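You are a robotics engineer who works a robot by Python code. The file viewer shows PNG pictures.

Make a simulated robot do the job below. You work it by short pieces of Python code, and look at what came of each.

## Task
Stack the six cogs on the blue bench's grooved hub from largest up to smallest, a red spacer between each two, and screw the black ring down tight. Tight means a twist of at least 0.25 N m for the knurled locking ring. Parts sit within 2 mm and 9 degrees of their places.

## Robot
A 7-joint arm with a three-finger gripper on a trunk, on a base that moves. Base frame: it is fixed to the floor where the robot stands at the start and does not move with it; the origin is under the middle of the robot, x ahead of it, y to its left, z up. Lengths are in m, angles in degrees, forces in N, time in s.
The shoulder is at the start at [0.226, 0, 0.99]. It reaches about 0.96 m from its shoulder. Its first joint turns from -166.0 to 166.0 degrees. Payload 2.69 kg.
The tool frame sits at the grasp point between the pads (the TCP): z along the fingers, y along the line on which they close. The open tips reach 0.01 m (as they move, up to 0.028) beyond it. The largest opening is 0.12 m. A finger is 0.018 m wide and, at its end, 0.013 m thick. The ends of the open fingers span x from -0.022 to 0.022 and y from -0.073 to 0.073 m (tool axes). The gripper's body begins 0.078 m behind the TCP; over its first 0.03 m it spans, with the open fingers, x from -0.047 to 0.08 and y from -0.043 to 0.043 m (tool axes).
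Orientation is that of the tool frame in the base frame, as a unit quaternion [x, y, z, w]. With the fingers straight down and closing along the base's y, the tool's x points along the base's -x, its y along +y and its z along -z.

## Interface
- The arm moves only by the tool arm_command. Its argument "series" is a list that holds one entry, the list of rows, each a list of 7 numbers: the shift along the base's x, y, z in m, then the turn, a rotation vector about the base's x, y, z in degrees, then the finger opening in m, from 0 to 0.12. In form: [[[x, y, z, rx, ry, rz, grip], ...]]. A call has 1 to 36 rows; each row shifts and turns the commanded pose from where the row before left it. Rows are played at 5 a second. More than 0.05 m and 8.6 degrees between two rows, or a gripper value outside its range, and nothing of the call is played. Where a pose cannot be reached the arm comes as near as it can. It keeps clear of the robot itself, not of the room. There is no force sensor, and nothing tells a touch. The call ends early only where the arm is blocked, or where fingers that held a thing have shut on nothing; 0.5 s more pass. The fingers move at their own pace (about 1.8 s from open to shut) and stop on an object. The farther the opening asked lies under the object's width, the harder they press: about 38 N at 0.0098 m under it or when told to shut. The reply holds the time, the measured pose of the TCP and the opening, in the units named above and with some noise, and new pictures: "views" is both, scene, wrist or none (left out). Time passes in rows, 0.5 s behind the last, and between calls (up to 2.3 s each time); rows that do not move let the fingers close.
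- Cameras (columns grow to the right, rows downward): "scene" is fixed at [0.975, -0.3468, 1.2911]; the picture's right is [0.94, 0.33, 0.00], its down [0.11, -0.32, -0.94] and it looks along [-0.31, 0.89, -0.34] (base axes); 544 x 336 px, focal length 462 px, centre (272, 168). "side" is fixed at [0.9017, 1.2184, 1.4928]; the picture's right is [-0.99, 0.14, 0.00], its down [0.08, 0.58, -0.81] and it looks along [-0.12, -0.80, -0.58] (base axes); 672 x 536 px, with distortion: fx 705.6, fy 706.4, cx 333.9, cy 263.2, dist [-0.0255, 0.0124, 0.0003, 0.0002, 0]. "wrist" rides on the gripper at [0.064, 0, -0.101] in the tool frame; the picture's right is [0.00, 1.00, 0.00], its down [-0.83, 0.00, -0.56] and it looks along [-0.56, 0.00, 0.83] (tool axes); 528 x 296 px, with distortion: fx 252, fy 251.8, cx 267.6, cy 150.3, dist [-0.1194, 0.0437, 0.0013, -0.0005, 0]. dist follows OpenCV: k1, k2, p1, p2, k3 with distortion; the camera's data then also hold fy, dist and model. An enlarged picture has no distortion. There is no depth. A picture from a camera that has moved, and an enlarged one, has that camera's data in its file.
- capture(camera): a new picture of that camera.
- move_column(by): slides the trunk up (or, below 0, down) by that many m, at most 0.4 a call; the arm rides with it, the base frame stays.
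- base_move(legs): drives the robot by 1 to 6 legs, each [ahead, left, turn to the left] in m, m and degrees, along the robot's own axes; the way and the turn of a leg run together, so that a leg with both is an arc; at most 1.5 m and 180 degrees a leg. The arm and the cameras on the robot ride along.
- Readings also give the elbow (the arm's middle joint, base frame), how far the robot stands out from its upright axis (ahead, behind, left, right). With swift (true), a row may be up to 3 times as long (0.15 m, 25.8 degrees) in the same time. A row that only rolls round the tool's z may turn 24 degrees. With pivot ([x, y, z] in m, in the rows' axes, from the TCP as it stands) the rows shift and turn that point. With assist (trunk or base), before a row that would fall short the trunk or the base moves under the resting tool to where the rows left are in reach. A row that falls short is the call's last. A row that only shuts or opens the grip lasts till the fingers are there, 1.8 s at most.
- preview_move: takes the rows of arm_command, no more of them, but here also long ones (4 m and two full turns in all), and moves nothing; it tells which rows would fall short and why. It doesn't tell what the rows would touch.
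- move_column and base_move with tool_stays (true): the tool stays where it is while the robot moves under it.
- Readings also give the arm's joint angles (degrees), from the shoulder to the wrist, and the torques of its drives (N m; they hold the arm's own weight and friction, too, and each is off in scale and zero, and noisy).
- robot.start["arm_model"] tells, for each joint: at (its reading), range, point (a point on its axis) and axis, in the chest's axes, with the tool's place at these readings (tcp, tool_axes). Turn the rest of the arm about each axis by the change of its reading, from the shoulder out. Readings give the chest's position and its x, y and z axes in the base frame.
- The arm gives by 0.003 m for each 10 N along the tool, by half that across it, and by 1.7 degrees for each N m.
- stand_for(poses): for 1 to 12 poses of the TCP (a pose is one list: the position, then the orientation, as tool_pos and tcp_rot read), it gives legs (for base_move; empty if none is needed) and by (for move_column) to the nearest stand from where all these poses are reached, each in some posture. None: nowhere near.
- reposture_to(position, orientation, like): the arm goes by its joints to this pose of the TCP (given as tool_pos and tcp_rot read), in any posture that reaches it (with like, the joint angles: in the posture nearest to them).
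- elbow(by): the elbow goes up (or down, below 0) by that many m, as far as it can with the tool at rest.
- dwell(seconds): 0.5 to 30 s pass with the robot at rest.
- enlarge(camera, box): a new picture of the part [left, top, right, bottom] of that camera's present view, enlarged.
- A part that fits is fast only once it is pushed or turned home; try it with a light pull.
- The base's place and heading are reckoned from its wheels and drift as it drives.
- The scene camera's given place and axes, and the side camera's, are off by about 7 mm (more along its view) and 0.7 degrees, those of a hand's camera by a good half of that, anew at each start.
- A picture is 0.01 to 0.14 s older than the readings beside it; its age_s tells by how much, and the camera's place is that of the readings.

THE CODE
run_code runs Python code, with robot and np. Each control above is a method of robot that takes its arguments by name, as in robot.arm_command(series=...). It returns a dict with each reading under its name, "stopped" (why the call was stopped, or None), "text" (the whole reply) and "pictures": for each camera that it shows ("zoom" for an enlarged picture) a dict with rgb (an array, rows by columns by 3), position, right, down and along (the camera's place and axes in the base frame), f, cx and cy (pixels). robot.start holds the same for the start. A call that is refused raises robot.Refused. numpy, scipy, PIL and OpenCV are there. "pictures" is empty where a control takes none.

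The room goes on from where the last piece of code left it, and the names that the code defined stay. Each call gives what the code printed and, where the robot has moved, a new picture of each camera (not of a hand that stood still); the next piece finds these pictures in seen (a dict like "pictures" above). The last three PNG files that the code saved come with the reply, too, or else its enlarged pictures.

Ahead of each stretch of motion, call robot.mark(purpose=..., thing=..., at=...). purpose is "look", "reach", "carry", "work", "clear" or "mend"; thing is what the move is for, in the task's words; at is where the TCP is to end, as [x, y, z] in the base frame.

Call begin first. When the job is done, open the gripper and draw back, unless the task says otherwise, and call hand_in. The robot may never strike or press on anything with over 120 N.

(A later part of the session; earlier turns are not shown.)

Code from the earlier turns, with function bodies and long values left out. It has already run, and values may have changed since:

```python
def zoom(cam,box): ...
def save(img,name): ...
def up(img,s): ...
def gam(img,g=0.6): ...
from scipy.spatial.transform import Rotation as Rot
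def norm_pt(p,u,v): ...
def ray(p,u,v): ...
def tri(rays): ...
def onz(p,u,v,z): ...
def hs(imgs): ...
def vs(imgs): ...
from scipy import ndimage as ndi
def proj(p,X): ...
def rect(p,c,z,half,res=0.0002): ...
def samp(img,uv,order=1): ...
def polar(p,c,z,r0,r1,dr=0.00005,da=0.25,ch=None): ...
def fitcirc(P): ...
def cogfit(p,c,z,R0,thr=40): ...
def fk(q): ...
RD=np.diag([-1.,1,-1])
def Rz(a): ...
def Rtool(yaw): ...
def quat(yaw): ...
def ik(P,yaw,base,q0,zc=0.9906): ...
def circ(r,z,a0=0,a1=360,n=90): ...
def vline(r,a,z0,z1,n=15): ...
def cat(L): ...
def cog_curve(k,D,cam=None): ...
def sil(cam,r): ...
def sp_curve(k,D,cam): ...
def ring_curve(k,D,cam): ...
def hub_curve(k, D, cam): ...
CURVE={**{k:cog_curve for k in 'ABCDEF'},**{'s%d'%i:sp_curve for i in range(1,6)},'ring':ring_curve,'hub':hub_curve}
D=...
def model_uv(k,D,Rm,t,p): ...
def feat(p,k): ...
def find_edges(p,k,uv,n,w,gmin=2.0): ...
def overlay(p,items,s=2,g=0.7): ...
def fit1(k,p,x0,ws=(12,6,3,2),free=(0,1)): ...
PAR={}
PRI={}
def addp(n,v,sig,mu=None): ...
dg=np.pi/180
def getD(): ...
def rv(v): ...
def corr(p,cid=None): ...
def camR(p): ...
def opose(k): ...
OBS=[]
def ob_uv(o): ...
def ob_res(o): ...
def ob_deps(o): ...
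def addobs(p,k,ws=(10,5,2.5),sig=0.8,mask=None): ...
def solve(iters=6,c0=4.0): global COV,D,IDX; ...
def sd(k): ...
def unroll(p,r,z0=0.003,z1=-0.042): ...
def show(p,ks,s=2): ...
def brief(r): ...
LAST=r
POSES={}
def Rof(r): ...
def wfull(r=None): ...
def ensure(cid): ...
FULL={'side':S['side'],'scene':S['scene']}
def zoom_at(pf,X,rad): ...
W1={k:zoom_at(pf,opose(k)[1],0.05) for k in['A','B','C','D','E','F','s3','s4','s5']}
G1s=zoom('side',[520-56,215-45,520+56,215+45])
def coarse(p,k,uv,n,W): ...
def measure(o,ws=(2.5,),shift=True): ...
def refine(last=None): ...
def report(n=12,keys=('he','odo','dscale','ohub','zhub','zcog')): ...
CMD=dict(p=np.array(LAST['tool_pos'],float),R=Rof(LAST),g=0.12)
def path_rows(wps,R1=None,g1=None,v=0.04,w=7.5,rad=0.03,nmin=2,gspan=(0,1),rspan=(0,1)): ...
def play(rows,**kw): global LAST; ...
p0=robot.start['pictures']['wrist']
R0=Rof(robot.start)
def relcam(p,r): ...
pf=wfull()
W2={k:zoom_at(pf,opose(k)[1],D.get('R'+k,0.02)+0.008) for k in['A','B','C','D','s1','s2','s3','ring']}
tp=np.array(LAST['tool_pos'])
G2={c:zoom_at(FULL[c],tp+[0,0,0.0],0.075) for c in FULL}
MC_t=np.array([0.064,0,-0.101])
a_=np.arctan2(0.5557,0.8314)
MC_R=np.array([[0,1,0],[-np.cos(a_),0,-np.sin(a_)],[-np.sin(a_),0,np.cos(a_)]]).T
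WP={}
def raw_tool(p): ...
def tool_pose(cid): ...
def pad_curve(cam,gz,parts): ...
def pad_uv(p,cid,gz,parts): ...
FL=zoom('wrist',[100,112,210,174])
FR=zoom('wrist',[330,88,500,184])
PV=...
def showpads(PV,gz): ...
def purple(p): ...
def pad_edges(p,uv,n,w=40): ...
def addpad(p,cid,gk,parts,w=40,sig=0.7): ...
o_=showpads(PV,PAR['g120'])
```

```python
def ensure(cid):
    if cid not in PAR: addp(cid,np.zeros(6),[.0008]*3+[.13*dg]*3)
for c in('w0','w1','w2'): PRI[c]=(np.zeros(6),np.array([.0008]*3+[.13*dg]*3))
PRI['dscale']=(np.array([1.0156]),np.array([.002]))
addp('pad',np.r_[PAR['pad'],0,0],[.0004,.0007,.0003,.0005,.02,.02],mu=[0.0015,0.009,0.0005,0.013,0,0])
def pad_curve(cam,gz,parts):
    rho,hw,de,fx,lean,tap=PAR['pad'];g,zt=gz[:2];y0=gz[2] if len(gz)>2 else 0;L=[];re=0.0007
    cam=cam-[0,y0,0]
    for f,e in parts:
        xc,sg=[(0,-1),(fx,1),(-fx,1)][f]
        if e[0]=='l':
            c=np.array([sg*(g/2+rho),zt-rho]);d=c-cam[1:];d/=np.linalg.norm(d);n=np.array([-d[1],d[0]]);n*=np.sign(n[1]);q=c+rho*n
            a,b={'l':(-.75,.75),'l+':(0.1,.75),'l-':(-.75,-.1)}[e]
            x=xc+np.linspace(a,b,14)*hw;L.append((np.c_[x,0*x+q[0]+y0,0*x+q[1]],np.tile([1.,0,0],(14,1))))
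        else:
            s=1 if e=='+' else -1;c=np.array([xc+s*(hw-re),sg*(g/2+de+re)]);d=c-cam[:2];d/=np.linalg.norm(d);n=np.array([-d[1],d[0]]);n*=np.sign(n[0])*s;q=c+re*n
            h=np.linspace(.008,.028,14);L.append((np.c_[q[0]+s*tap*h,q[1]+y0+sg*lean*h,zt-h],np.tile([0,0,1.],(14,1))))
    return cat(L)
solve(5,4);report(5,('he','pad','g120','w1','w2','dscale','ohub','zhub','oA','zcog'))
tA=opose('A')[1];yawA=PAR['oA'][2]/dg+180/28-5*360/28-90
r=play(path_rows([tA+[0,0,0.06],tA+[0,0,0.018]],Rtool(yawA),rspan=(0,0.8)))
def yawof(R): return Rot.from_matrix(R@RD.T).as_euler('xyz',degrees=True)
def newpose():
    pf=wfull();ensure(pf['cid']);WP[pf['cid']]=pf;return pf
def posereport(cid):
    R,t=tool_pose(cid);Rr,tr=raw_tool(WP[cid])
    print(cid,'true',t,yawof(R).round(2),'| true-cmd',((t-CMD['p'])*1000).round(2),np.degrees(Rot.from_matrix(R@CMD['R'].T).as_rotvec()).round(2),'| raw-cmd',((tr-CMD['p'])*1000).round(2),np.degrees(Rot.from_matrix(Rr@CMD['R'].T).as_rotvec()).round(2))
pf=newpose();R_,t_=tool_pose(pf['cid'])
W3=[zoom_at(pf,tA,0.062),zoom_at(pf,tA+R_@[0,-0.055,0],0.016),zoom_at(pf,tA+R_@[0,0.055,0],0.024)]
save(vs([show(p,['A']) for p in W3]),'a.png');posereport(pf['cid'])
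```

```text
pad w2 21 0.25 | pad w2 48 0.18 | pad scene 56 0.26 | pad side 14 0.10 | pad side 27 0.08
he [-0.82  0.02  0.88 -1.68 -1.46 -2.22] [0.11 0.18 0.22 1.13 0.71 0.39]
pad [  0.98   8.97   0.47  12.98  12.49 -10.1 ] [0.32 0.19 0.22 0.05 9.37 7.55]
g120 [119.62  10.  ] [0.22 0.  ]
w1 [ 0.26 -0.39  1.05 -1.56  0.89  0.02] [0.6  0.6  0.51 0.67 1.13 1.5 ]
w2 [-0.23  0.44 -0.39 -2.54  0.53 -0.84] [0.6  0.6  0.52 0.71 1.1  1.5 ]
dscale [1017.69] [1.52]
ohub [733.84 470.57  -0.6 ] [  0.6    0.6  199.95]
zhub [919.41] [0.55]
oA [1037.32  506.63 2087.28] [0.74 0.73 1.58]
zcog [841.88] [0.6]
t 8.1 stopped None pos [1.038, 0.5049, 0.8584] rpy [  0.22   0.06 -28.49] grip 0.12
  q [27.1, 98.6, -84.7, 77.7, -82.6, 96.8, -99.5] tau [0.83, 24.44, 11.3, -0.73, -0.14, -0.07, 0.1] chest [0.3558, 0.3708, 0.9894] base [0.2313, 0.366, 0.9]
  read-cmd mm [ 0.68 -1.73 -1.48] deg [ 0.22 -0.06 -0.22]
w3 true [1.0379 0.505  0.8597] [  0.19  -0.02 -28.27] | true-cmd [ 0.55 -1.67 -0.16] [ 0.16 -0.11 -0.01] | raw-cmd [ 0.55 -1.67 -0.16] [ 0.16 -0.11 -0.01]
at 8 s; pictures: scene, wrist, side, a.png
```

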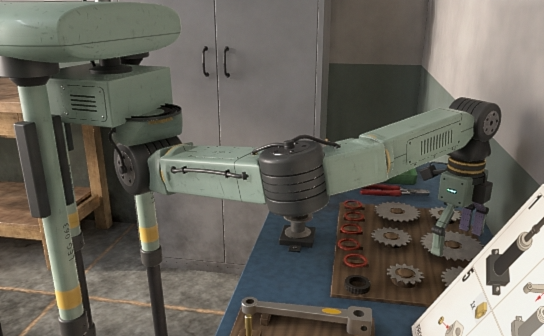

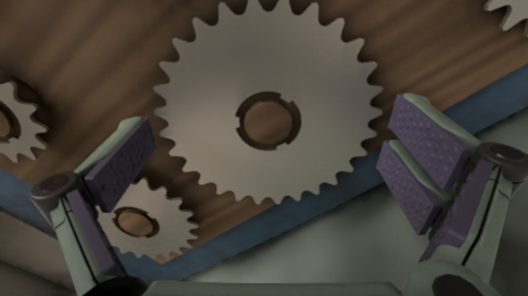

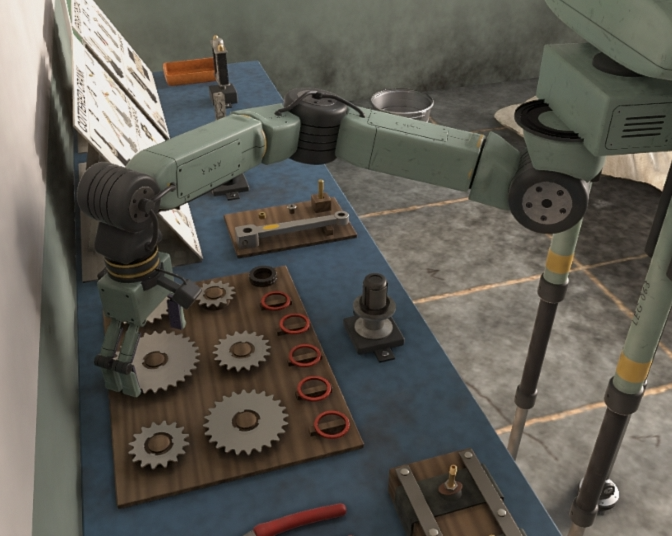

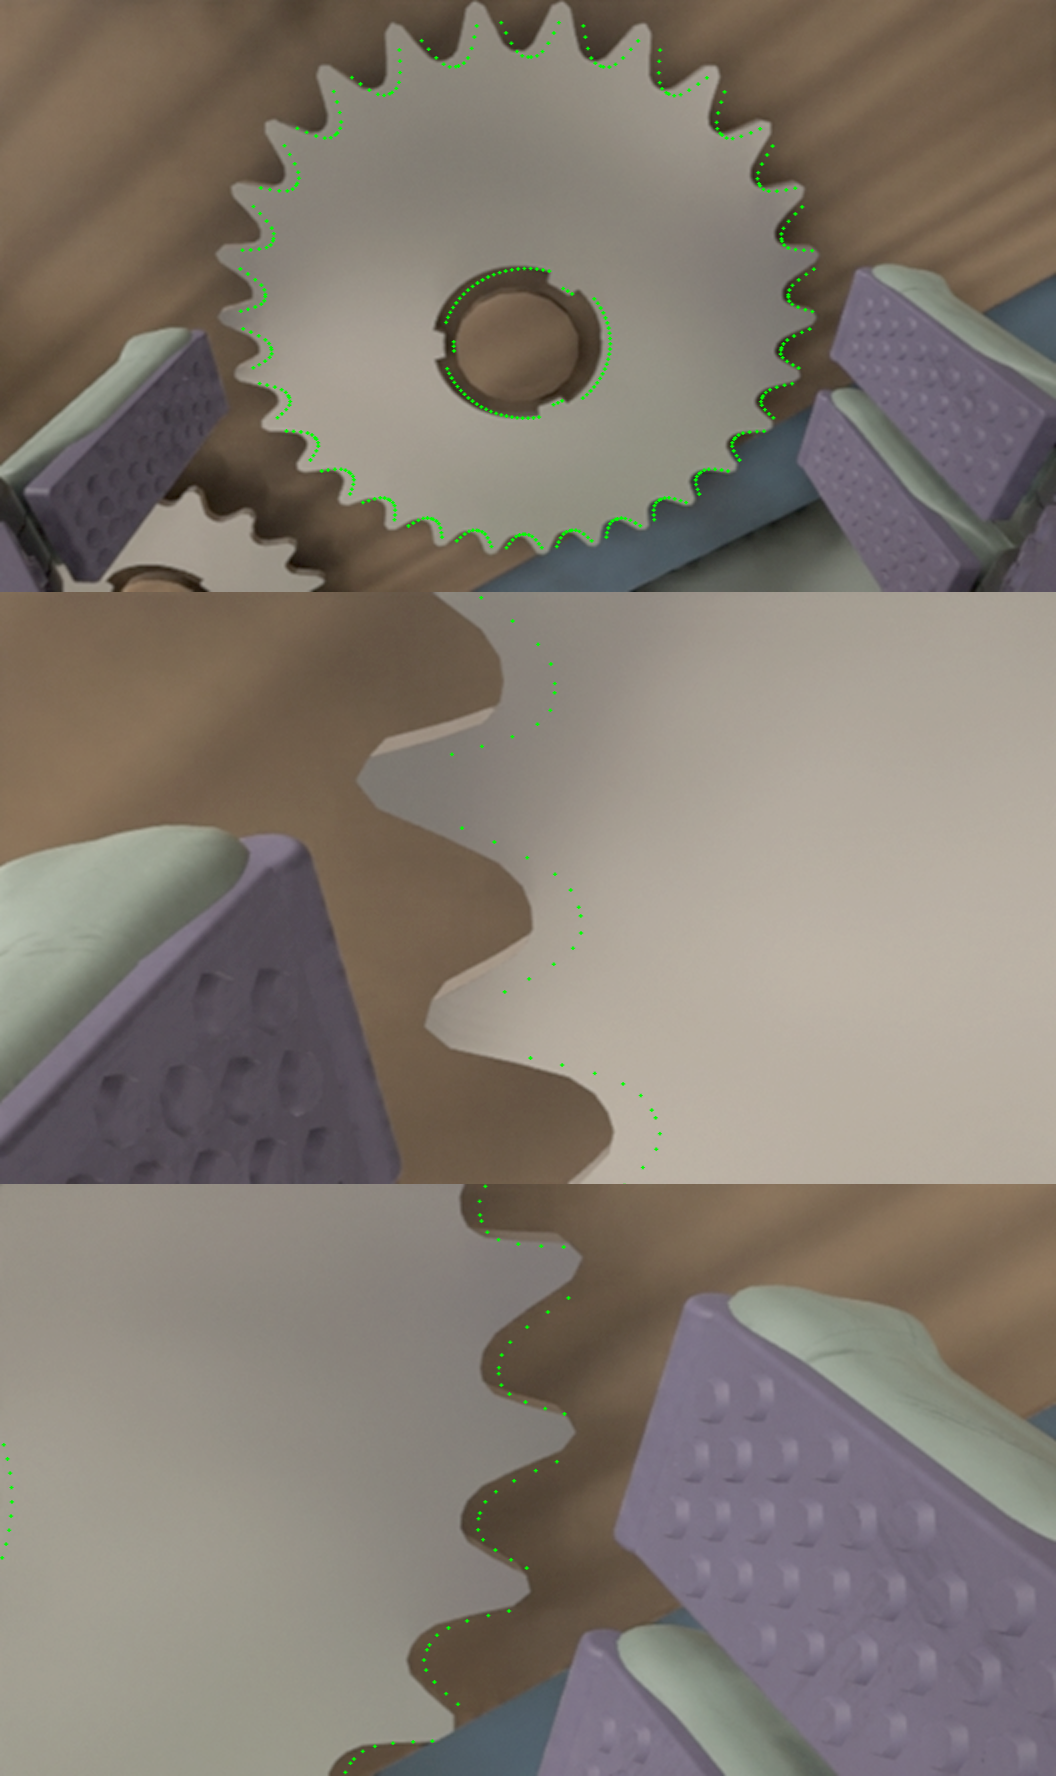

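```python
print(LAST['elbow'])
def nofinger(p):
    m=ndi.binary_dilation(purple(p)>0.5,iterations=4).astype(float);return lambda uv:samp(m,uv)<0.5
for p in W3: print(addobs(p,'A',(30,6,2.5)))
pC=zoom_at(pf,opose('C')[1],0.05);pD=zoom_at(pf,opose('D')[1],0.04)
print(addobs(pC,'C',(20,4,2.5),mask=nofinger(pC)),addobs(pD,'D',(25,4,2.5)))
print(addpad(W3[2],'w3','g120',[(1,'l'),(2,'l+')],w=6),addpad(W3[0],'w3','g120',[(0,'l'),(1,'l'),(2,'l')],w=4))
refine(7);report(7,('he','pad','g120','w1','w2','w3','dscale','ohub','zhub','oA','zcog'));posereport('w3')
G3={c:zoom_at(FULL[c],tA+[0,0,0.0],0.075) for c in FULL}
def rel(k,cid):
    R,t=tool_pose(cid);Ro,to=opose(k);return R.T@(to-t)*1000
print('A in tool',rel('A','w3'),'ideal yaw',PAR['oA'][2]/dg+180/28-5*360/28-90)
save(vs([overlay(G3['side'],[(pad_uv(G3['side'],'w3',PAR['g120'],[(0,'l'),(0,'-')])[0],(0,255,0))],1.6),overlay(G3['scene'],[(pad_uv(G3['scene'],'w3',PAR['g120'],[(1,'l'),(1,'+'),(2,'l'),(2,'+')])[0],(0,255,0))],2)]),'a.png')
```

```text
[0.7874, 0.2476, 1.046]
(array([-4.3   ,  0.3033]), 359)
(array([-25.3358,  -2.7338]), 29)
(array([-8.4599, -0.6804]), 51)
(array([-11.1461,   2.913 ]), 225) (array([-9., 25.]), 0)
(array([-0.179 ,  0.0157]), np.int64(28)) (array([0.0883, 0.2   , 0.2234]), np.int64(42))
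pad side 27 0.09 | A w3 411 0.20 | A w3 31 0.75 | A w3 51 0.35 | C w3 228 0.10 | pad w3 28 0.10 | pad w3 42 0.23
he [-0.82  0.03  1.05 -1.44 -1.42 -2.21] [0.1  0.16 0.2  0.97 0.67 0.37]
pad [  0.9    8.98   0.47  12.97  11.96 -10.4 ] [0.32 0.19 0.22 0.05 9.29 7.51]
g120 [119.53  10.  ] [0.21 0.  ]
w1 [ 0.02 -0.66  1.3  -1.63  0.67 -0.91] [0.55 0.54 0.45 0.64 0.98 1.17]
w2 [-0.86  0.03  0.01 -2.69  0.33 -1.75] [0.46 0.46 0.43 0.67 0.95 1.17]
w3 [ 0.87  0.68 -0.79  1.    2.24 -0.07] [0.53 0.53 0.47 0.79 1.05 1.19]
dscale [1016.4] [1.33]
ohub [733.31 470.39  -0.49] [  0.5    0.5  199.95]
zhub [919.88] [0.45]
oA [1036.42  506.13 2086.33] [0.54 0.52 1.24]
zcog [842.46] [0.48]
w3 true [1.0387 0.5056 0.8589] [  0.18   0.12 -28.27] | true-cmd [ 1.42 -0.99 -0.95] [ 0.21  0.02 -0.01] | raw-cmd [ 0.55 -1.67 -0.16] [ 0.16 -0.11 -0.01]
A in tool [ 2.2327 -0.7205 16.4749] ideal yaw -28.31942242549141
at 8 s; pictures: a.png
```

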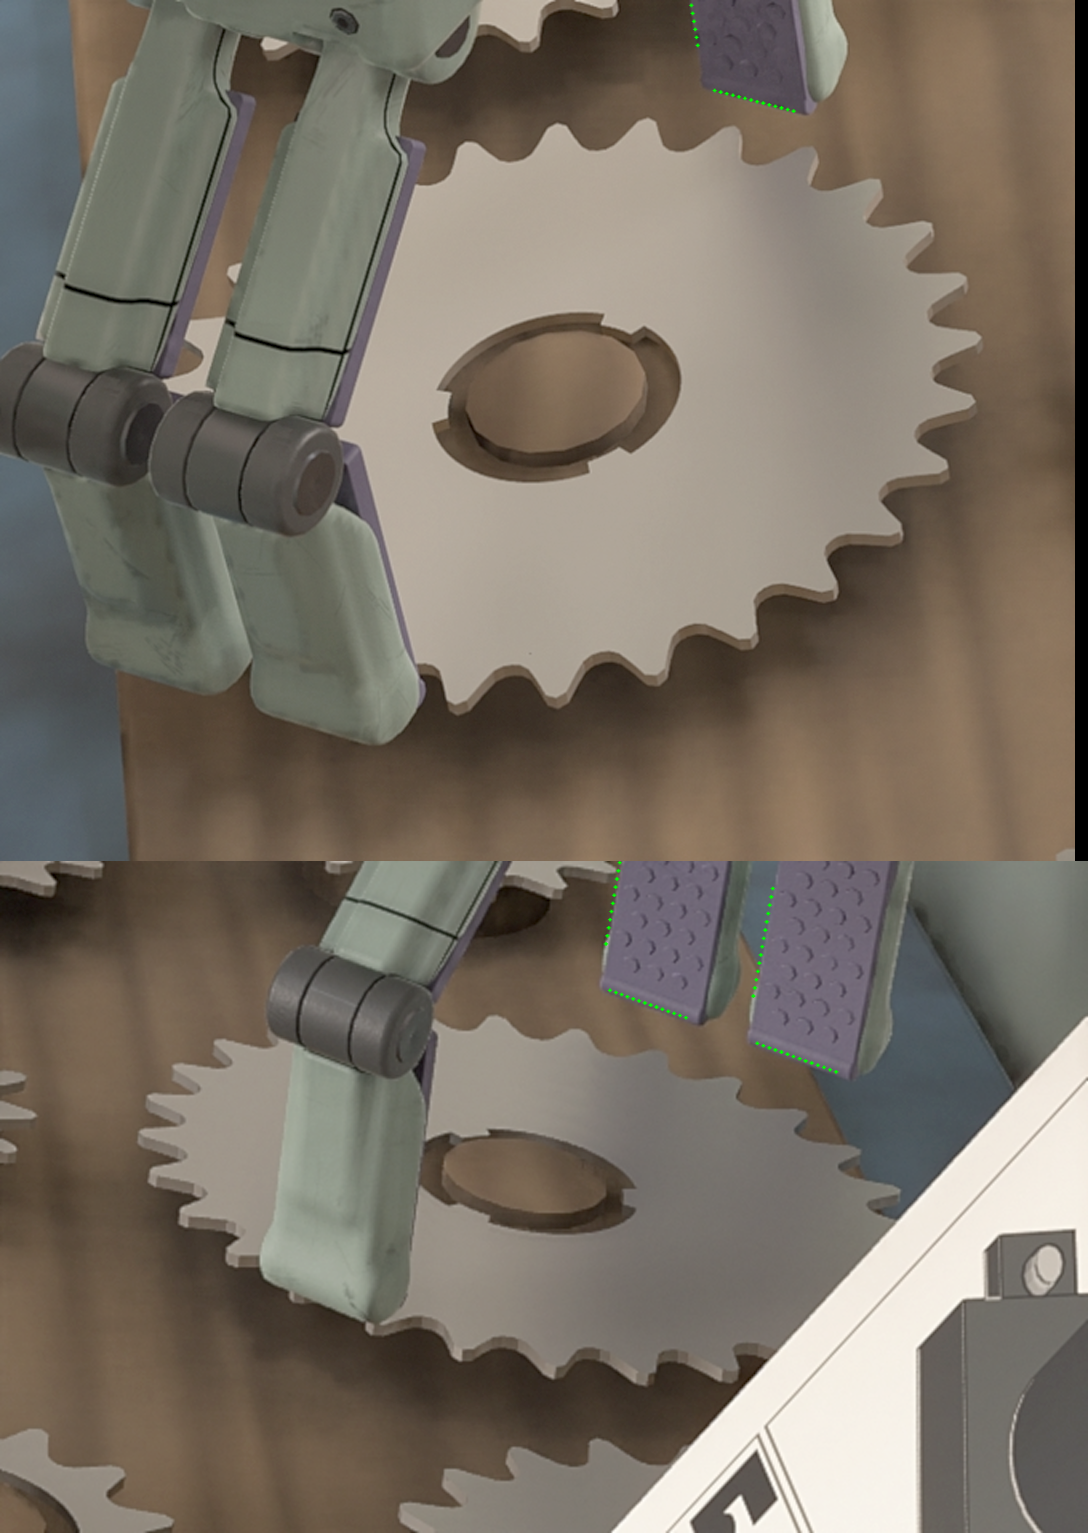

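```python
print(addpad(G3['side'],'w3','g120',[(0,'l'),(0,'-')],w=4),addpad(G3['scene'],'w3','g120',[(1,'l'),(1,'+'),(2,'l'),(2,'+')],w=4))
solve(3,1)
R_,t_=tool_pose('w3');tA=opose('A')[1]
d=tA+[0,0,0.0112]-t_;print(d)
r=play(path_rows([CMD['p']+d],nmin=3))
pf=newpose();p=zoom_at(pf,tA,0.062);print(addobs(p,'A',(20,4,2.5),mask=nofinger(p)))
refine(1);report(1,());posereport(pf['cid']);print('A in tool',rel('A',pf['cid']))
save(show(p,['A']),'a.png')
```

```text
(array([-0.6875,  1.221 ]), np.int64(20)) (array([1.2805, 0.1256, 1.3389, 0.5929]), np.int64(52))
[-0.0025  0.0005 -0.0049]
t 9.0 stopped None pos [1.0344, 0.5068, 0.8553] rpy [  0.22   0.06 -28.49] grip 0.12
  q [27.5, 98.2, -84.9, 78.7, -82.8, 96.4, -98.9] tau [0.28, 23.35, 11.37, -0.93, -0.07, 0.04, -0.02] chest [0.3559, 0.3708, 0.9894] base [0.2313, 0.366, 0.9]
  read-cmd mm [-0.44 -0.36  0.31] deg [ 0.22 -0.06 -0.22]
(array([-1.5324, -1.1878]), 411)
A w4 411 0.16
w4 true [1.0353 0.5066 0.8547] [  0.12   0.08 -28.31] | true-cmd [ 0.49 -0.58 -0.29] [ 0.14  0.01 -0.04] | raw-cmd [-0.03 -0.79 -0.42] [ 0.12 -0.03 -0.03]
A in tool [-0.817  -0.0819 11.9517]
at 9 s; pictures: scene, wrist, side, a.png
```

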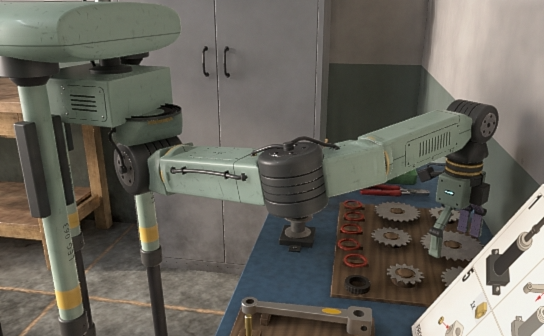

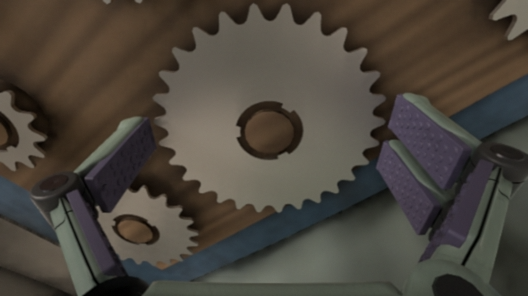

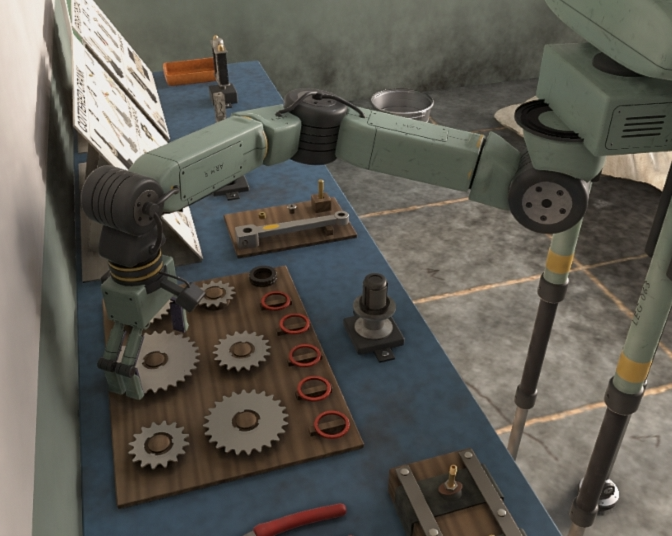

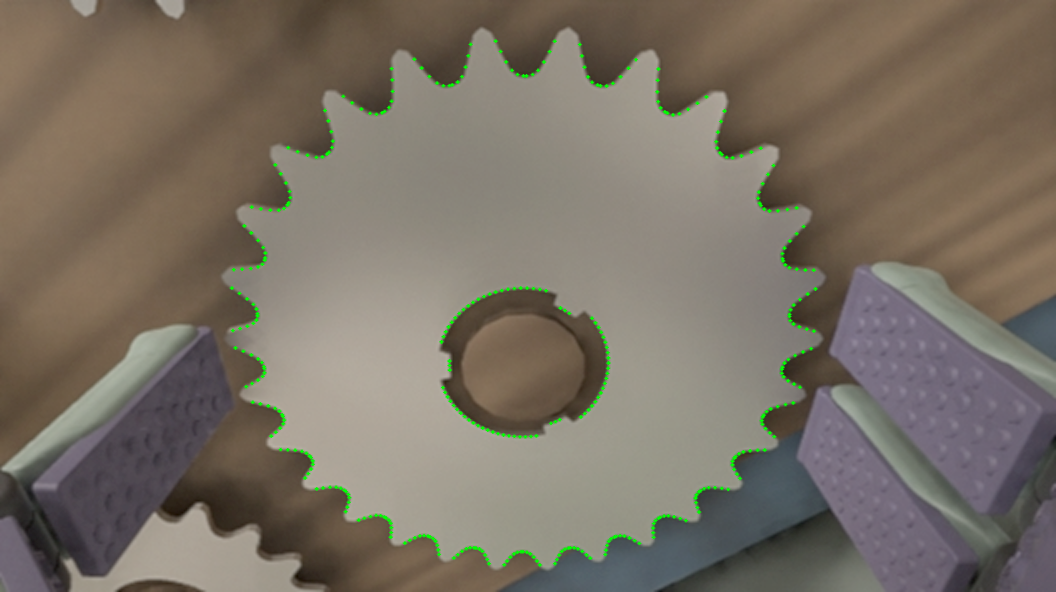

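```python
R_,t_=tool_pose('w4')
r=play(path_rows([CMD['p']+R_@[-0.0003,-0.00005,0]+[0,0,-0.008]],nmin=4))
def fit6(k,ps,R0,t0,ws=(20,5,2.5,2),masks=None,prior=(.005,.005,.005,.1,.1,.2),sigs=None):
    # free pose of one part from corrected pictures ps
    x=np.zeros(6);sc=np.array([.001]*3+[.01]*3);qs=[]
    for p in ps: feat(p,k);qs.append(corr(p))
    def pose(x): return rv(x[3:]*.01)@R0,t0+x[:3]*.001
    for iw,w in enumerate(ws):
        E=[]
        for i,q in enumerate(qs):
            uv,n=model_uv(k,D,*pose(x),q);sh=0
            if w>10: sh=coarse(q,k,uv,n,int(w))
            e,ok=find_edges(q,k,uv+sh,n,min(w,6) if w>10 else w)
            if masks and masks[i] is not None: ok&=masks[i](uv+sh)
            E.append((e,n,ok))
        for it in range(6):
            def f(x): return np.concatenate([((model_uv(k,D,*pose(x),q)[0]-e)*n).sum(1)[ok] for q,(e,n,ok) in zip(qs,E)])
            r=f(x);J=np.array([(f(x+1e-3*np.eye(6)[j])-r)/1e-3 for j in range(6)]).T
            cs=max(min(w,6)/4,w*0.5**it);W=1/(1+(r/cs)**2)/0.8**2;Pi=np.diag((sc/np.array(prior))**2)
            H=J.T@(J*W[:,None])+Pi;x=x-np.linalg.solve(H,J.T@(W*r)+Pi@x)
    R,t=pose(x);fit6.info=(np.median(abs(f(x))).round(2),[int(e[2].sum()) for e in E],(np.sqrt(np.diag(np.linalg.inv(H)))*[1,1,1,.573,.573,.573]).round(2))
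    return R,t
def intool(R,t,cid):
    Rt,tt=tool_pose(cid);return Rt.T@R,Rt.T@(t-tt)
def showfit(k,ps,R,t,s=2): return [overlay(p,[(model_uv(k,D,R,t,corr(p))[0],(0,255,0))],s) for p in ps]
def eul(R): return Rot.from_matrix(R).as_euler('zyx',degrees=True)[::-1].round(2)
pf=newpose();p=zoom_at(pf,tA,0.062)
R,t=fit6('A',[p],*opose('A'),masks=[nofinger(p)]);print(fit6.info,'in tool',intool(R,t,pf['cid'])[1]*1000,eul(R))
G={c:zoom_at(FULL[c],tA,0.07) for c in FULL}
R2,t2=fit6('A',list(G.values()),*opose('A'),ws=(5,2.5,2));print(fit6.info,'moved',(t2-opose('A')[1])*1000,eul(R2))
save(vs(showfit('A',[p],R,t)+showfit('A',[G['scene']],R2,t2)),'a.png')
```

```text
t 10.1 stopped None pos [1.0344, 0.5065, 0.8474] rpy [  0.22   0.06 -28.49] grip 0.12
  q [27.5, 97.7, -85.4, 78.9, -83.3, 95.8, -98.8] tau [0.71, 23.36, 11.25, -0.24, -0.13, -0.09, 0.13] chest [0.3559, 0.3708, 0.9894] base [0.2314, 0.366, 0.9]
  read-cmd mm [-0.68 -0.47  0.41] deg [ 0.22 -0.06 -0.22]
(np.float64(0.16), [403], array([0.04, 0.03, 0.06, 0.08, 0.08, 0.03])) in tool [-0.0912 -0.6628  3.7841] [  0.02  -0.03 119.61]
(np.float64(0.12), [306, 326], array([0.02, 0.02, 0.01, 0.02, 0.03, 0.02])) moved [0.0186 0.0013 0.012 ] [  0.01  -0.01 119.54]
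at 10 s; pictures: scene, wrist, side, a.png
```

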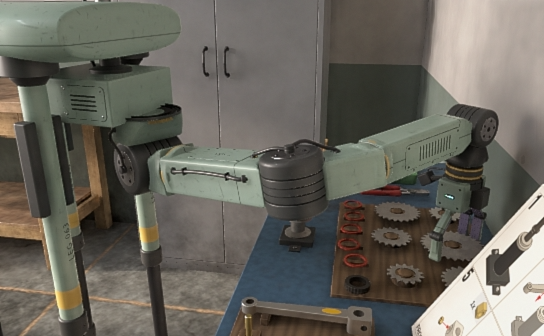

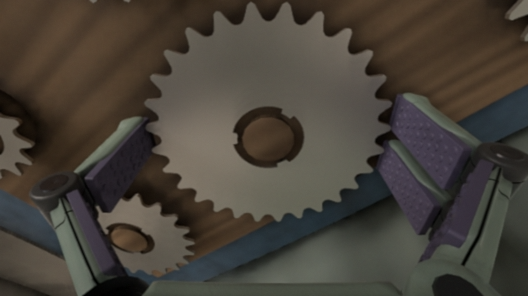

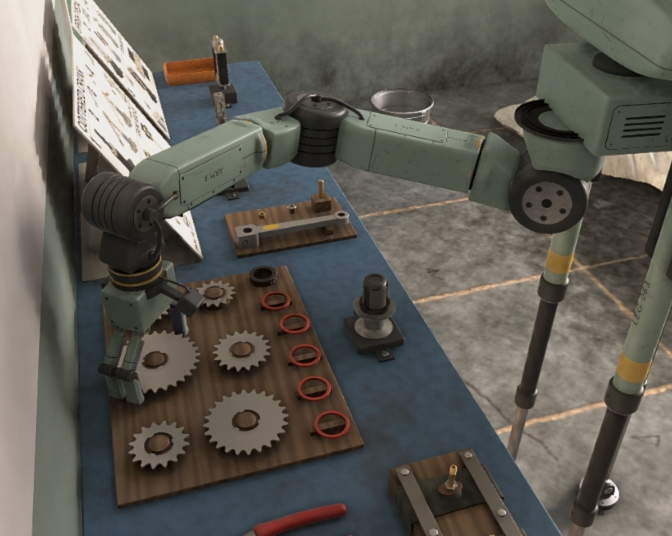

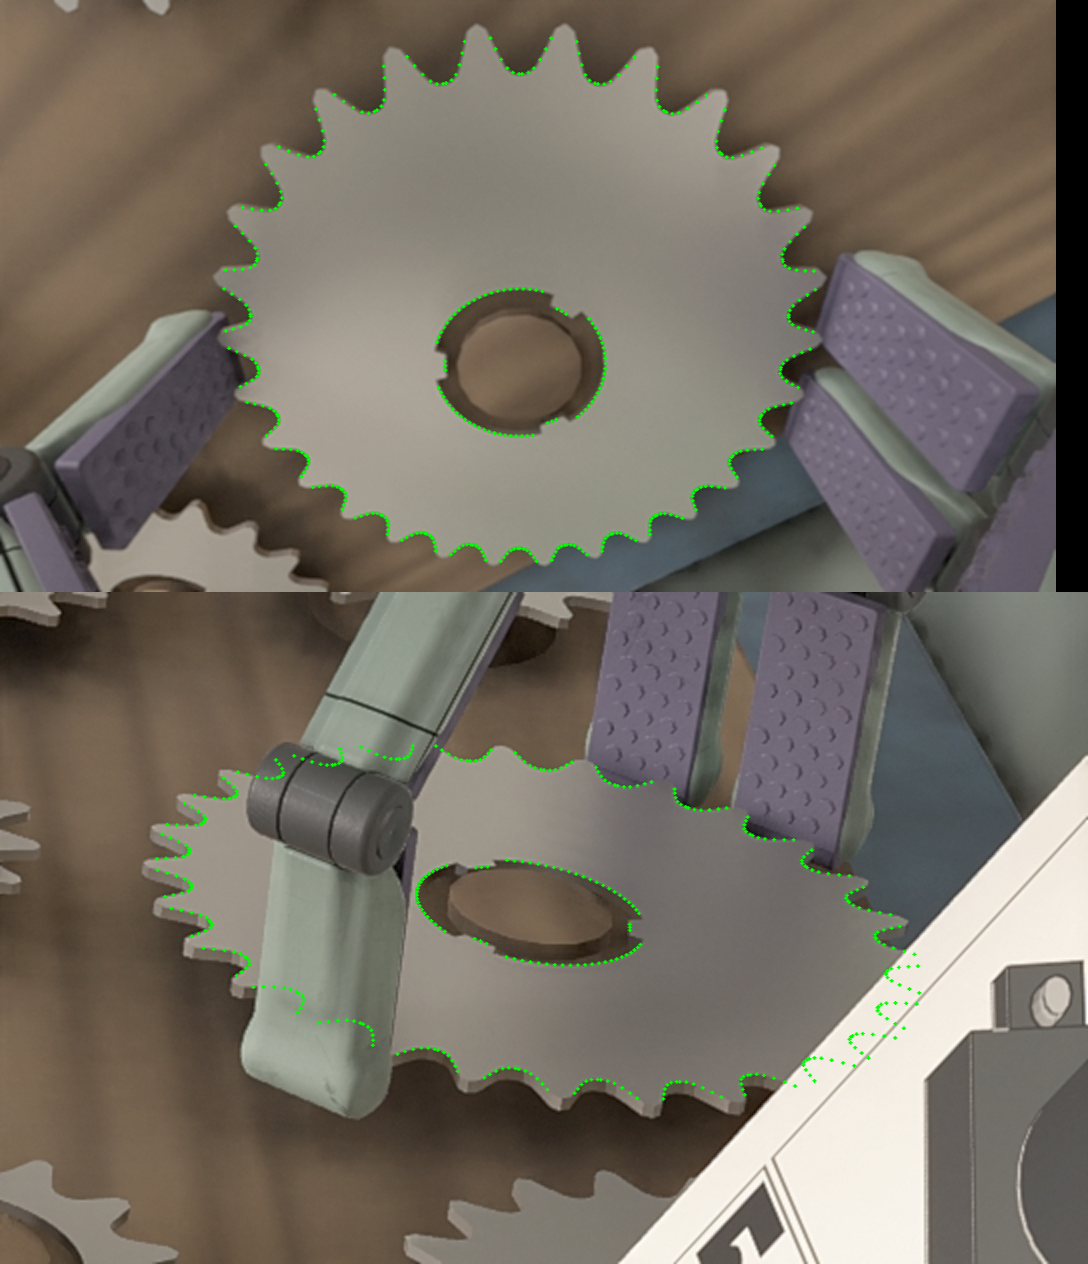

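```python
def grip(g): return play([[0,0,0,0,0,0,g]])
r=grip(0.10)
pf=newpose();p=zoom_at(pf,tA,0.062)
R,t=fit6('A',[p],*opose('A'),masks=[nofinger(p)]);HELD=intool(R,t,pf['cid']);print(fit6.info,'in tool',HELD[1]*1000,eul(RD@HELD[0]))
G={c:zoom_at(FULL[c],tA,0.07) for c in FULL}
R2,t2=fit6('A',list(G.values()),*opose('A'),ws=(12,5,2.5,2));print(fit6.info,'moved',(t2-opose('A')[1])*1000,eul(R2))
R_,t_=tool_pose(pf['cid'])
save(vs([gam(up(zoom_at(pf,tA+R_@[0,s*0.058,0],0.016)['rgb'],2)) for s in(-1,1)]),'a.png')
```

```text
t 10.8 stopped None pos [1.0343, 0.5063, 0.8477] rpy [  0.11   0.03 -28.49] grip 0.1167
  q [27.5, 97.7, -85.4, 78.8, -83.3, 95.8, -98.9] tau [0.04, 23.9, 10.91, -0.67, -0.02, -0.03, 0.04] chest [0.3558, 0.3707, 0.9894] base [0.2313, 0.366, 0.9]
  read-cmd mm [-0.78 -0.67  0.71] deg [ 0.11 -0.03 -0.22]
(np.float64(0.15), [379], array([0.04, 0.03, 0.06, 0.09, 0.08, 0.03])) in tool [-0.2529  0.3617  3.7118] [ -0.06  -0.1  147.75]
(np.float64(0.13), [305, 323], array([0.02, 0.02, 0.02, 0.02, 0.03, 0.02])) moved [0.2551 0.4001 0.0138] [  0.02  -0.01 119.49]
at 11 s; pictures: scene, wrist, side, a.png
```

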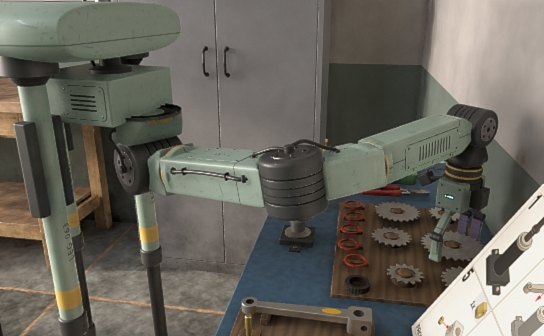

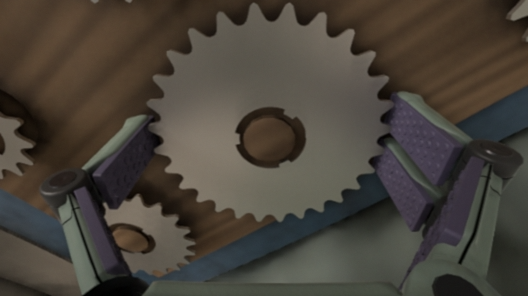

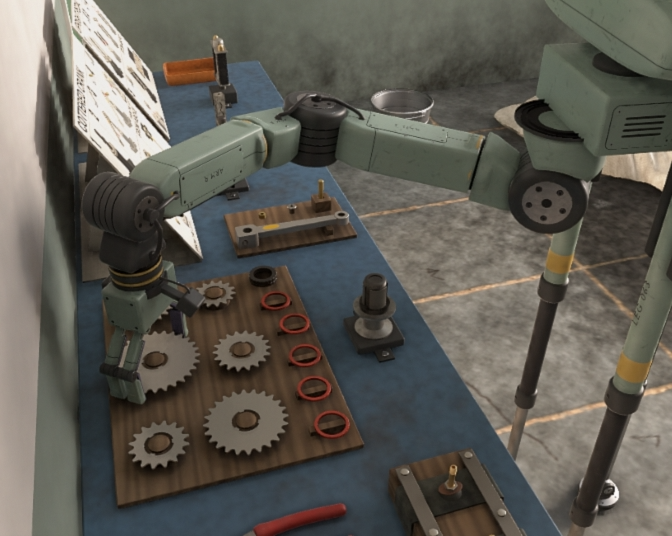

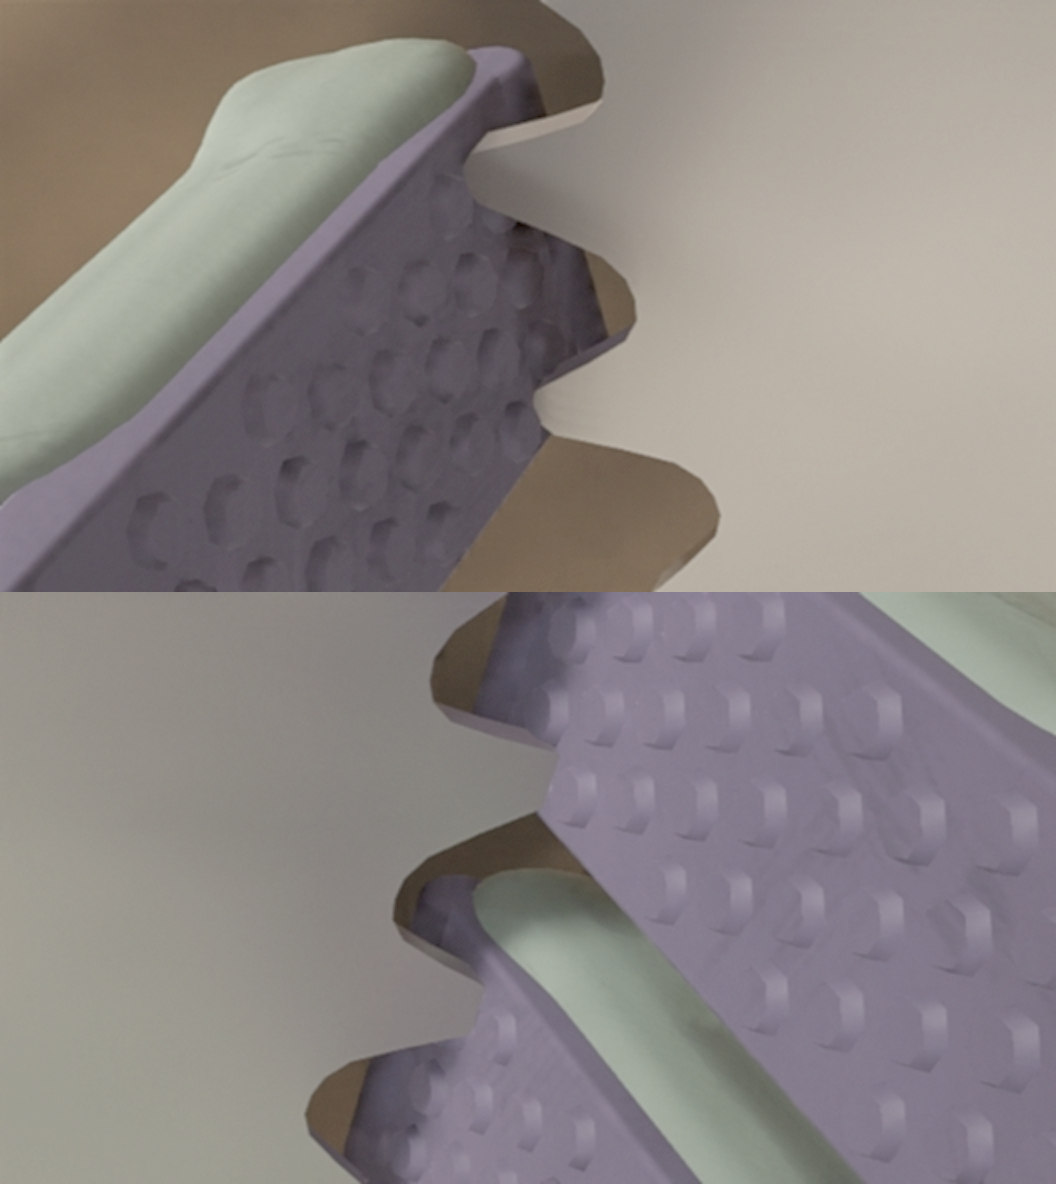

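```python
GROOVE=39.67;TC=0.0025
tH=opose('hub')[1];print(tH)
def tool_for(held,top,key=None,yaw=None):
    # tool pose that puts the held part level with its top centre at `top`
    Rh,th=held
    if yaw is None:
        cur=eul(CMD['R']@Rh)[2];yaw=yawof(CMD['R'])[2]+((GROOVE-cur+60)%120-60 if key is None else key-cur)
    R=Rtool(yaw);return R,np.array(top)-R@th
Rt,pt=tool_for(HELD,tH+[0,0,TC+0.003]);print(pt,yawof(Rt))
c=CMD['p']
rows=path_rows([[c[0],c[1],0.93],[pt[0]+0.1,pt[1],0.958],[pt[0],pt[1],0.958],pt],Rt,rad=[0.06,0.04,0.022],rspan=(0.08,0.9))
print(len(rows),robot.preview_move(series=[rows.tolist()])['text'])
robot.mark(purpose='carry',thing='largest cog',at=[pt[0],pt[1],0.887])
r=play(rows);print(r['elbow'])
def look_hub(k,held,rad=None,wrist=True,name='a.png',ws=(12,5,2.5,2)):
    global HELD,PW,GF
    pf=newpose();Rt,tt=tool_pose(pf['cid']);R0,t0=Rt@held[0],tt+Rt@held[1];rad=rad or D.get('R'+k,0.022)+0.006
    GF={c:zoom_at(FULL[c],t0-[0,0,0.008],rad) for c in FULL}
    R,t=fit6(k,list(GF.values()),R0,t0,ws=ws,masks=[nofinger(p) for p in GF.values()])
    print('fixed',fit6.info,'\n  part-hub mm',((t-opose('hub')[1])*1000).round(2),'eul',eul(R),'key err',round((eul(R)[2]-GROOVE+60)%120-60,2))
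    ims=[hs([showfit(k,[GF['side']],R,t,1.2)[0],showfit(k,[GF['scene']],R,t,1.5)[0]])]
    if wrist:
        PW=zoom_at(pf,t0,rad-0.002);Rw,tw=fit6(k,[PW],R0,t0,masks=[nofinger(PW)]);HELD=intool(Rw,tw,pf['cid'])
        print('wrist',fit6.info,'\n  in tool',(HELD[1]*1000).round(2),eul(RD@HELD[0]),' part-hub by reading',((tw-opose('hub')[1])*1000).round(2))
        PH=zoom_at(pf,t0,0.021);look_hub.PH=PH;look_hub.w=(Rw,tw)
        ims.append(hs([showfit(k,[PW],Rw,tw,1.5)[0],gam(up(PH['rgb'],1.5))]))
    save(vs(ims),name);return R,t
R,t=look_hub('A',HELD)
```

```text
[0.7331 0.4704 0.9201]
[0.733  0.47   0.9293] [ 0.      0.     11.9253]
14 every row is in reach
t 14.1 stopped None pos [0.7318, 0.4696, 0.9306] rpy [ 0.    0.   12.17] grip 0.1167
  q [52.7, 103.1, -61.9, 135.0, -60.5, 99.4, -103.4] tau [0.4, 13.59, 8.72, -3.93, -0.02, 0.03, 0.1] chest [0.3559, 0.3708, 0.9901] base [0.2314, 0.366, 0.9]
  read-cmd mm [-1.15 -0.4   1.29] deg [0.   0.   0.25]
[0.6957, 0.1188, 1.0849]
fixed (np.float64(0.21), [243, 306], array([0.02, 0.03, 0.02, 0.03, 0.02, 0.03])) 
  part-hub mm [ 0.86 -1.34  4.61] eul [ -0.07  -0.02 160.05] key err 0.38
wrist (np.float64(0.15), [378], array([0.04, 0.03, 0.07, 0.09, 0.08, 0.04])) 
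  in tool [-0.41  0.35  3.97] [ -0.08  -0.29 147.73]  part-hub by reading [ 0.27 -1.41  4.62]
at 14 s; pictures: scene, wrist, side, a.png
```

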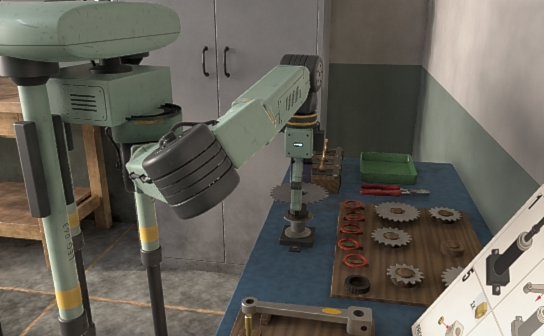

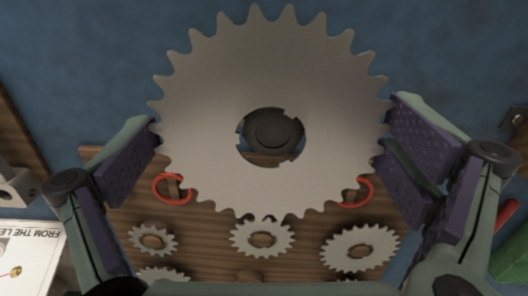

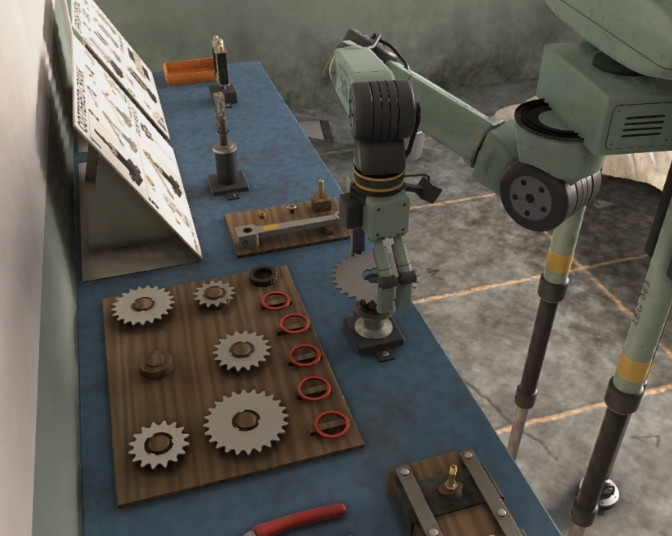

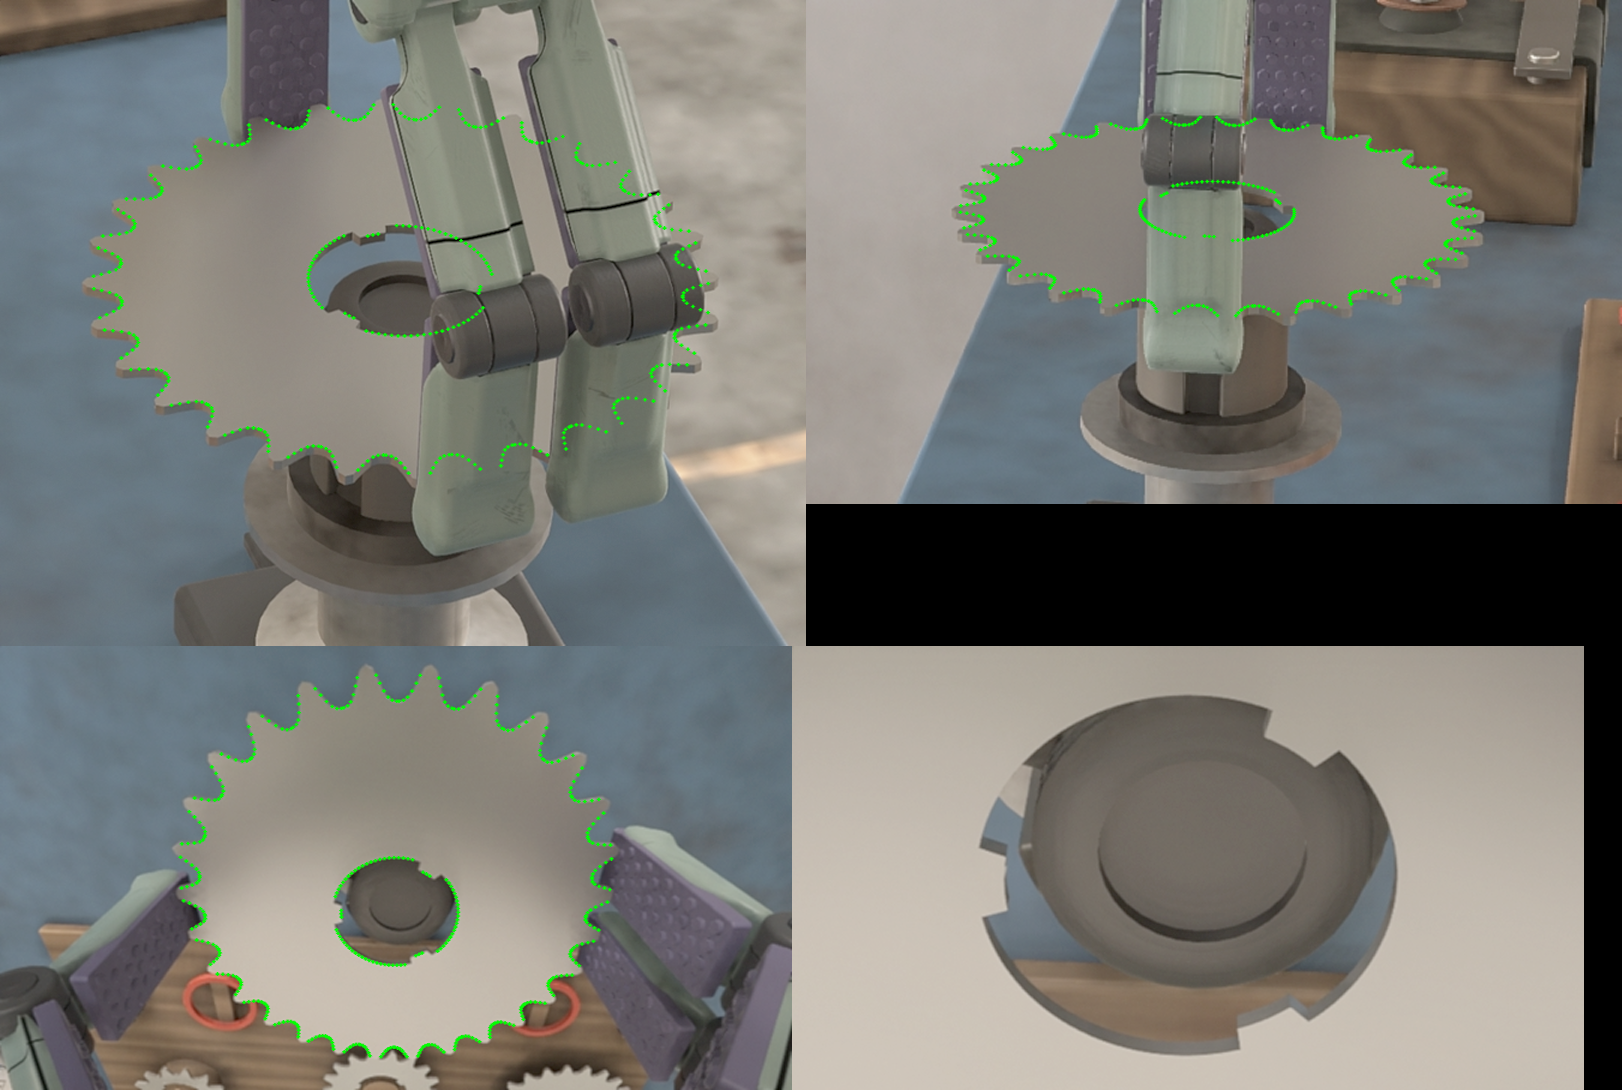

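```python
def hubtop_curve(k,D,cam):
    az,h=sil(cam,D['ht']);return cat([circ(D['hr'],0,0,360,80)])
CURVE['htop']=hubtop_curve
PH=look_hub.PH;Rw,tw=look_hub.w
Rh,th=fit6('htop',[PH],np.eye(3),opose('hub')[1],ws=(12,3,2,2),prior=(.005,.005,.005,.002,.002,.001));print(fit6.info,'cog-hub by wrist',(tw-th)*1000)
Rw2,tw2=fit6('A',[PH,PW],Rw,tw,ws=(3,2,2));print(fit6.info,(tw2-th)*1000)
pf=WP[LAST['cid']]
for k in 'BDF':
    p=zoom_at(pf,opose(k)[1],D['R'+k]+0.008);print(k,addobs(p,k,(20,4,2.5),mask=nofinger(p)))
q=corr(PH);c_=proj(q,th)[0]
print(addobs(PH,'hub',(8,3,2),mask=lambda uv:np.arange(len(uv))<60))
refine(4);report(4,('he','dscale','ohub','zhub','zcog','dhr','dhR','drh','dsi'));posereport(pf['cid'])
R,t=look_hub('A',HELD)
save(showfit('htop',[PH],np.eye(3),opose('hub')[1])[0],'a.png')
```

```text
(np.float64(0.12), [65], array([0.11, 0.04, 0.19, 0.11, 0.11, 0.06])) cog-hub by wrist [ 1.2454 -1.1361  4.0461]
(np.float64(0.15), [75, 410], array([0.03, 0.02, 0.05, 0.07, 0.07, 0.03])) [ 1.1802 -1.1406  4.1232]
B (array([-0.0419,  0.6972]), 363)
D (array([-1.0984, -1.4389]), 288)
F (array([-1.5346, -2.5684]), 235)
(array([-0.1789, -4.0192]), 49)
B w7 363 0.08 | D w7 288 0.20 | F w7 236 0.10 | hub w7 49 0.12
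he [-0.83  0.11  0.91 -1.28 -1.38 -2.18] [0.09 0.13 0.19 0.83 0.56 0.31]
dscale [1015.73] [1.2]
ohub [732.95 470.39 -91.24] [ 0.4   0.39 22.23]
zhub [920.06] [0.36]
zcog [842.72] [0.38]
dhr [8.78] [0.01]
dhR [16.83] [0.03]
drh [17.07] [0.01]
dsi [17.11] [0.01]
w7 true [0.7335 0.4687 0.9287] [-0.01  0.07 12.32] | true-cmd [ 0.57 -1.26 -0.61] [-0.02  0.06  0.4 ] | raw-cmd [ 0.12 -1.44 -0.63] [0.1  0.04 0.32]
fixed (np.float64(0.21), [241, 297], array([0.02, 0.03, 0.02, 0.03, 0.02, 0.03])) 
  part-hub mm [ 0.87 -1.28  4.61] eul [ -0.09  -0.03 160.03] key err 0.36
wrist (np.float64(0.15), [379], array([0.04, 0.03, 0.06, 0.09, 0.08, 0.04])) 
  in tool [-0.41  0.38  4.02] [ -0.04  -0.27 147.75]  part-hub by reading [ 0.88 -1.18  4.61]
at 14 s; pictures: a.png
```

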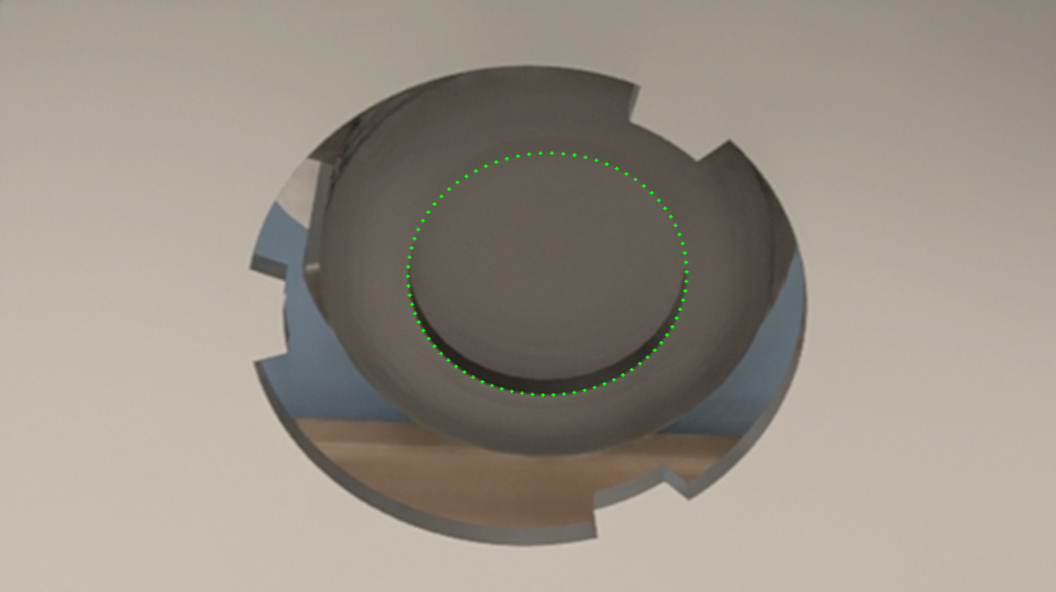

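```python
for k in['hub','ring','s1','s2','s3','s4','s5']: PAR['o'+k][2]=0;PRI['o'+k][1][2]=1e-6
def nudge(d,dyaw=0,n=3,rot=None):
    R1=rv(np.radians(rot if rot is not None else [0,0,dyaw]))@CMD['R']
    return play(path_rows([CMD['p']+np.array(d)/1000],R1,nmin=n))
r=nudge([-0.8,0.95,-2.0],-0.2)
R,t=look_hub('A',HELD);posereport(LAST['cid'])
```

```text
t 15.0 stopped None pos [0.7318, 0.4697, 0.9282] rpy [ 0.01  0.11 11.93] grip 0.1167
  q [52.8, 103.6, -62.3, 135.1, -60.5, 98.7, -103.4] tau [0.28, 14.02, 9.26, -3.57, 0.0, 0.0, 0.09] chest [0.3559, 0.3708, 0.9899] base [0.2314, 0.366, 0.9]
  read-cmd mm [-0.35 -1.25  0.89] deg [-0.01  0.11  0.21]
fixed (np.float64(0.2), [246, 308], array([0.02, 0.03, 0.02, 0.03, 0.02, 0.02])) 
  part-hub mm [ 0.64 -0.62  2.78] eul [ -0.02   0.02 159.89] key err 0.22
wrist (np.float64(0.15), [379], array([0.04, 0.03, 0.07, 0.09, 0.08, 0.04])) 
  in tool [-0.38  0.4   4.02] [ -0.05  -0.26 147.76]  part-hub by reading [0.37 0.27 2.76]
w8 true [0.733  0.4702 0.9269] [ 0.04  0.04 12.3 ] | true-cmd [ 0.89 -0.76 -0.45] [0.03 0.05 0.57] | raw-cmd [ 0.89 -0.76 -0.45] [0.03 0.05 0.57]
at 15 s; pictures: scene, wrist, side, a.png
```

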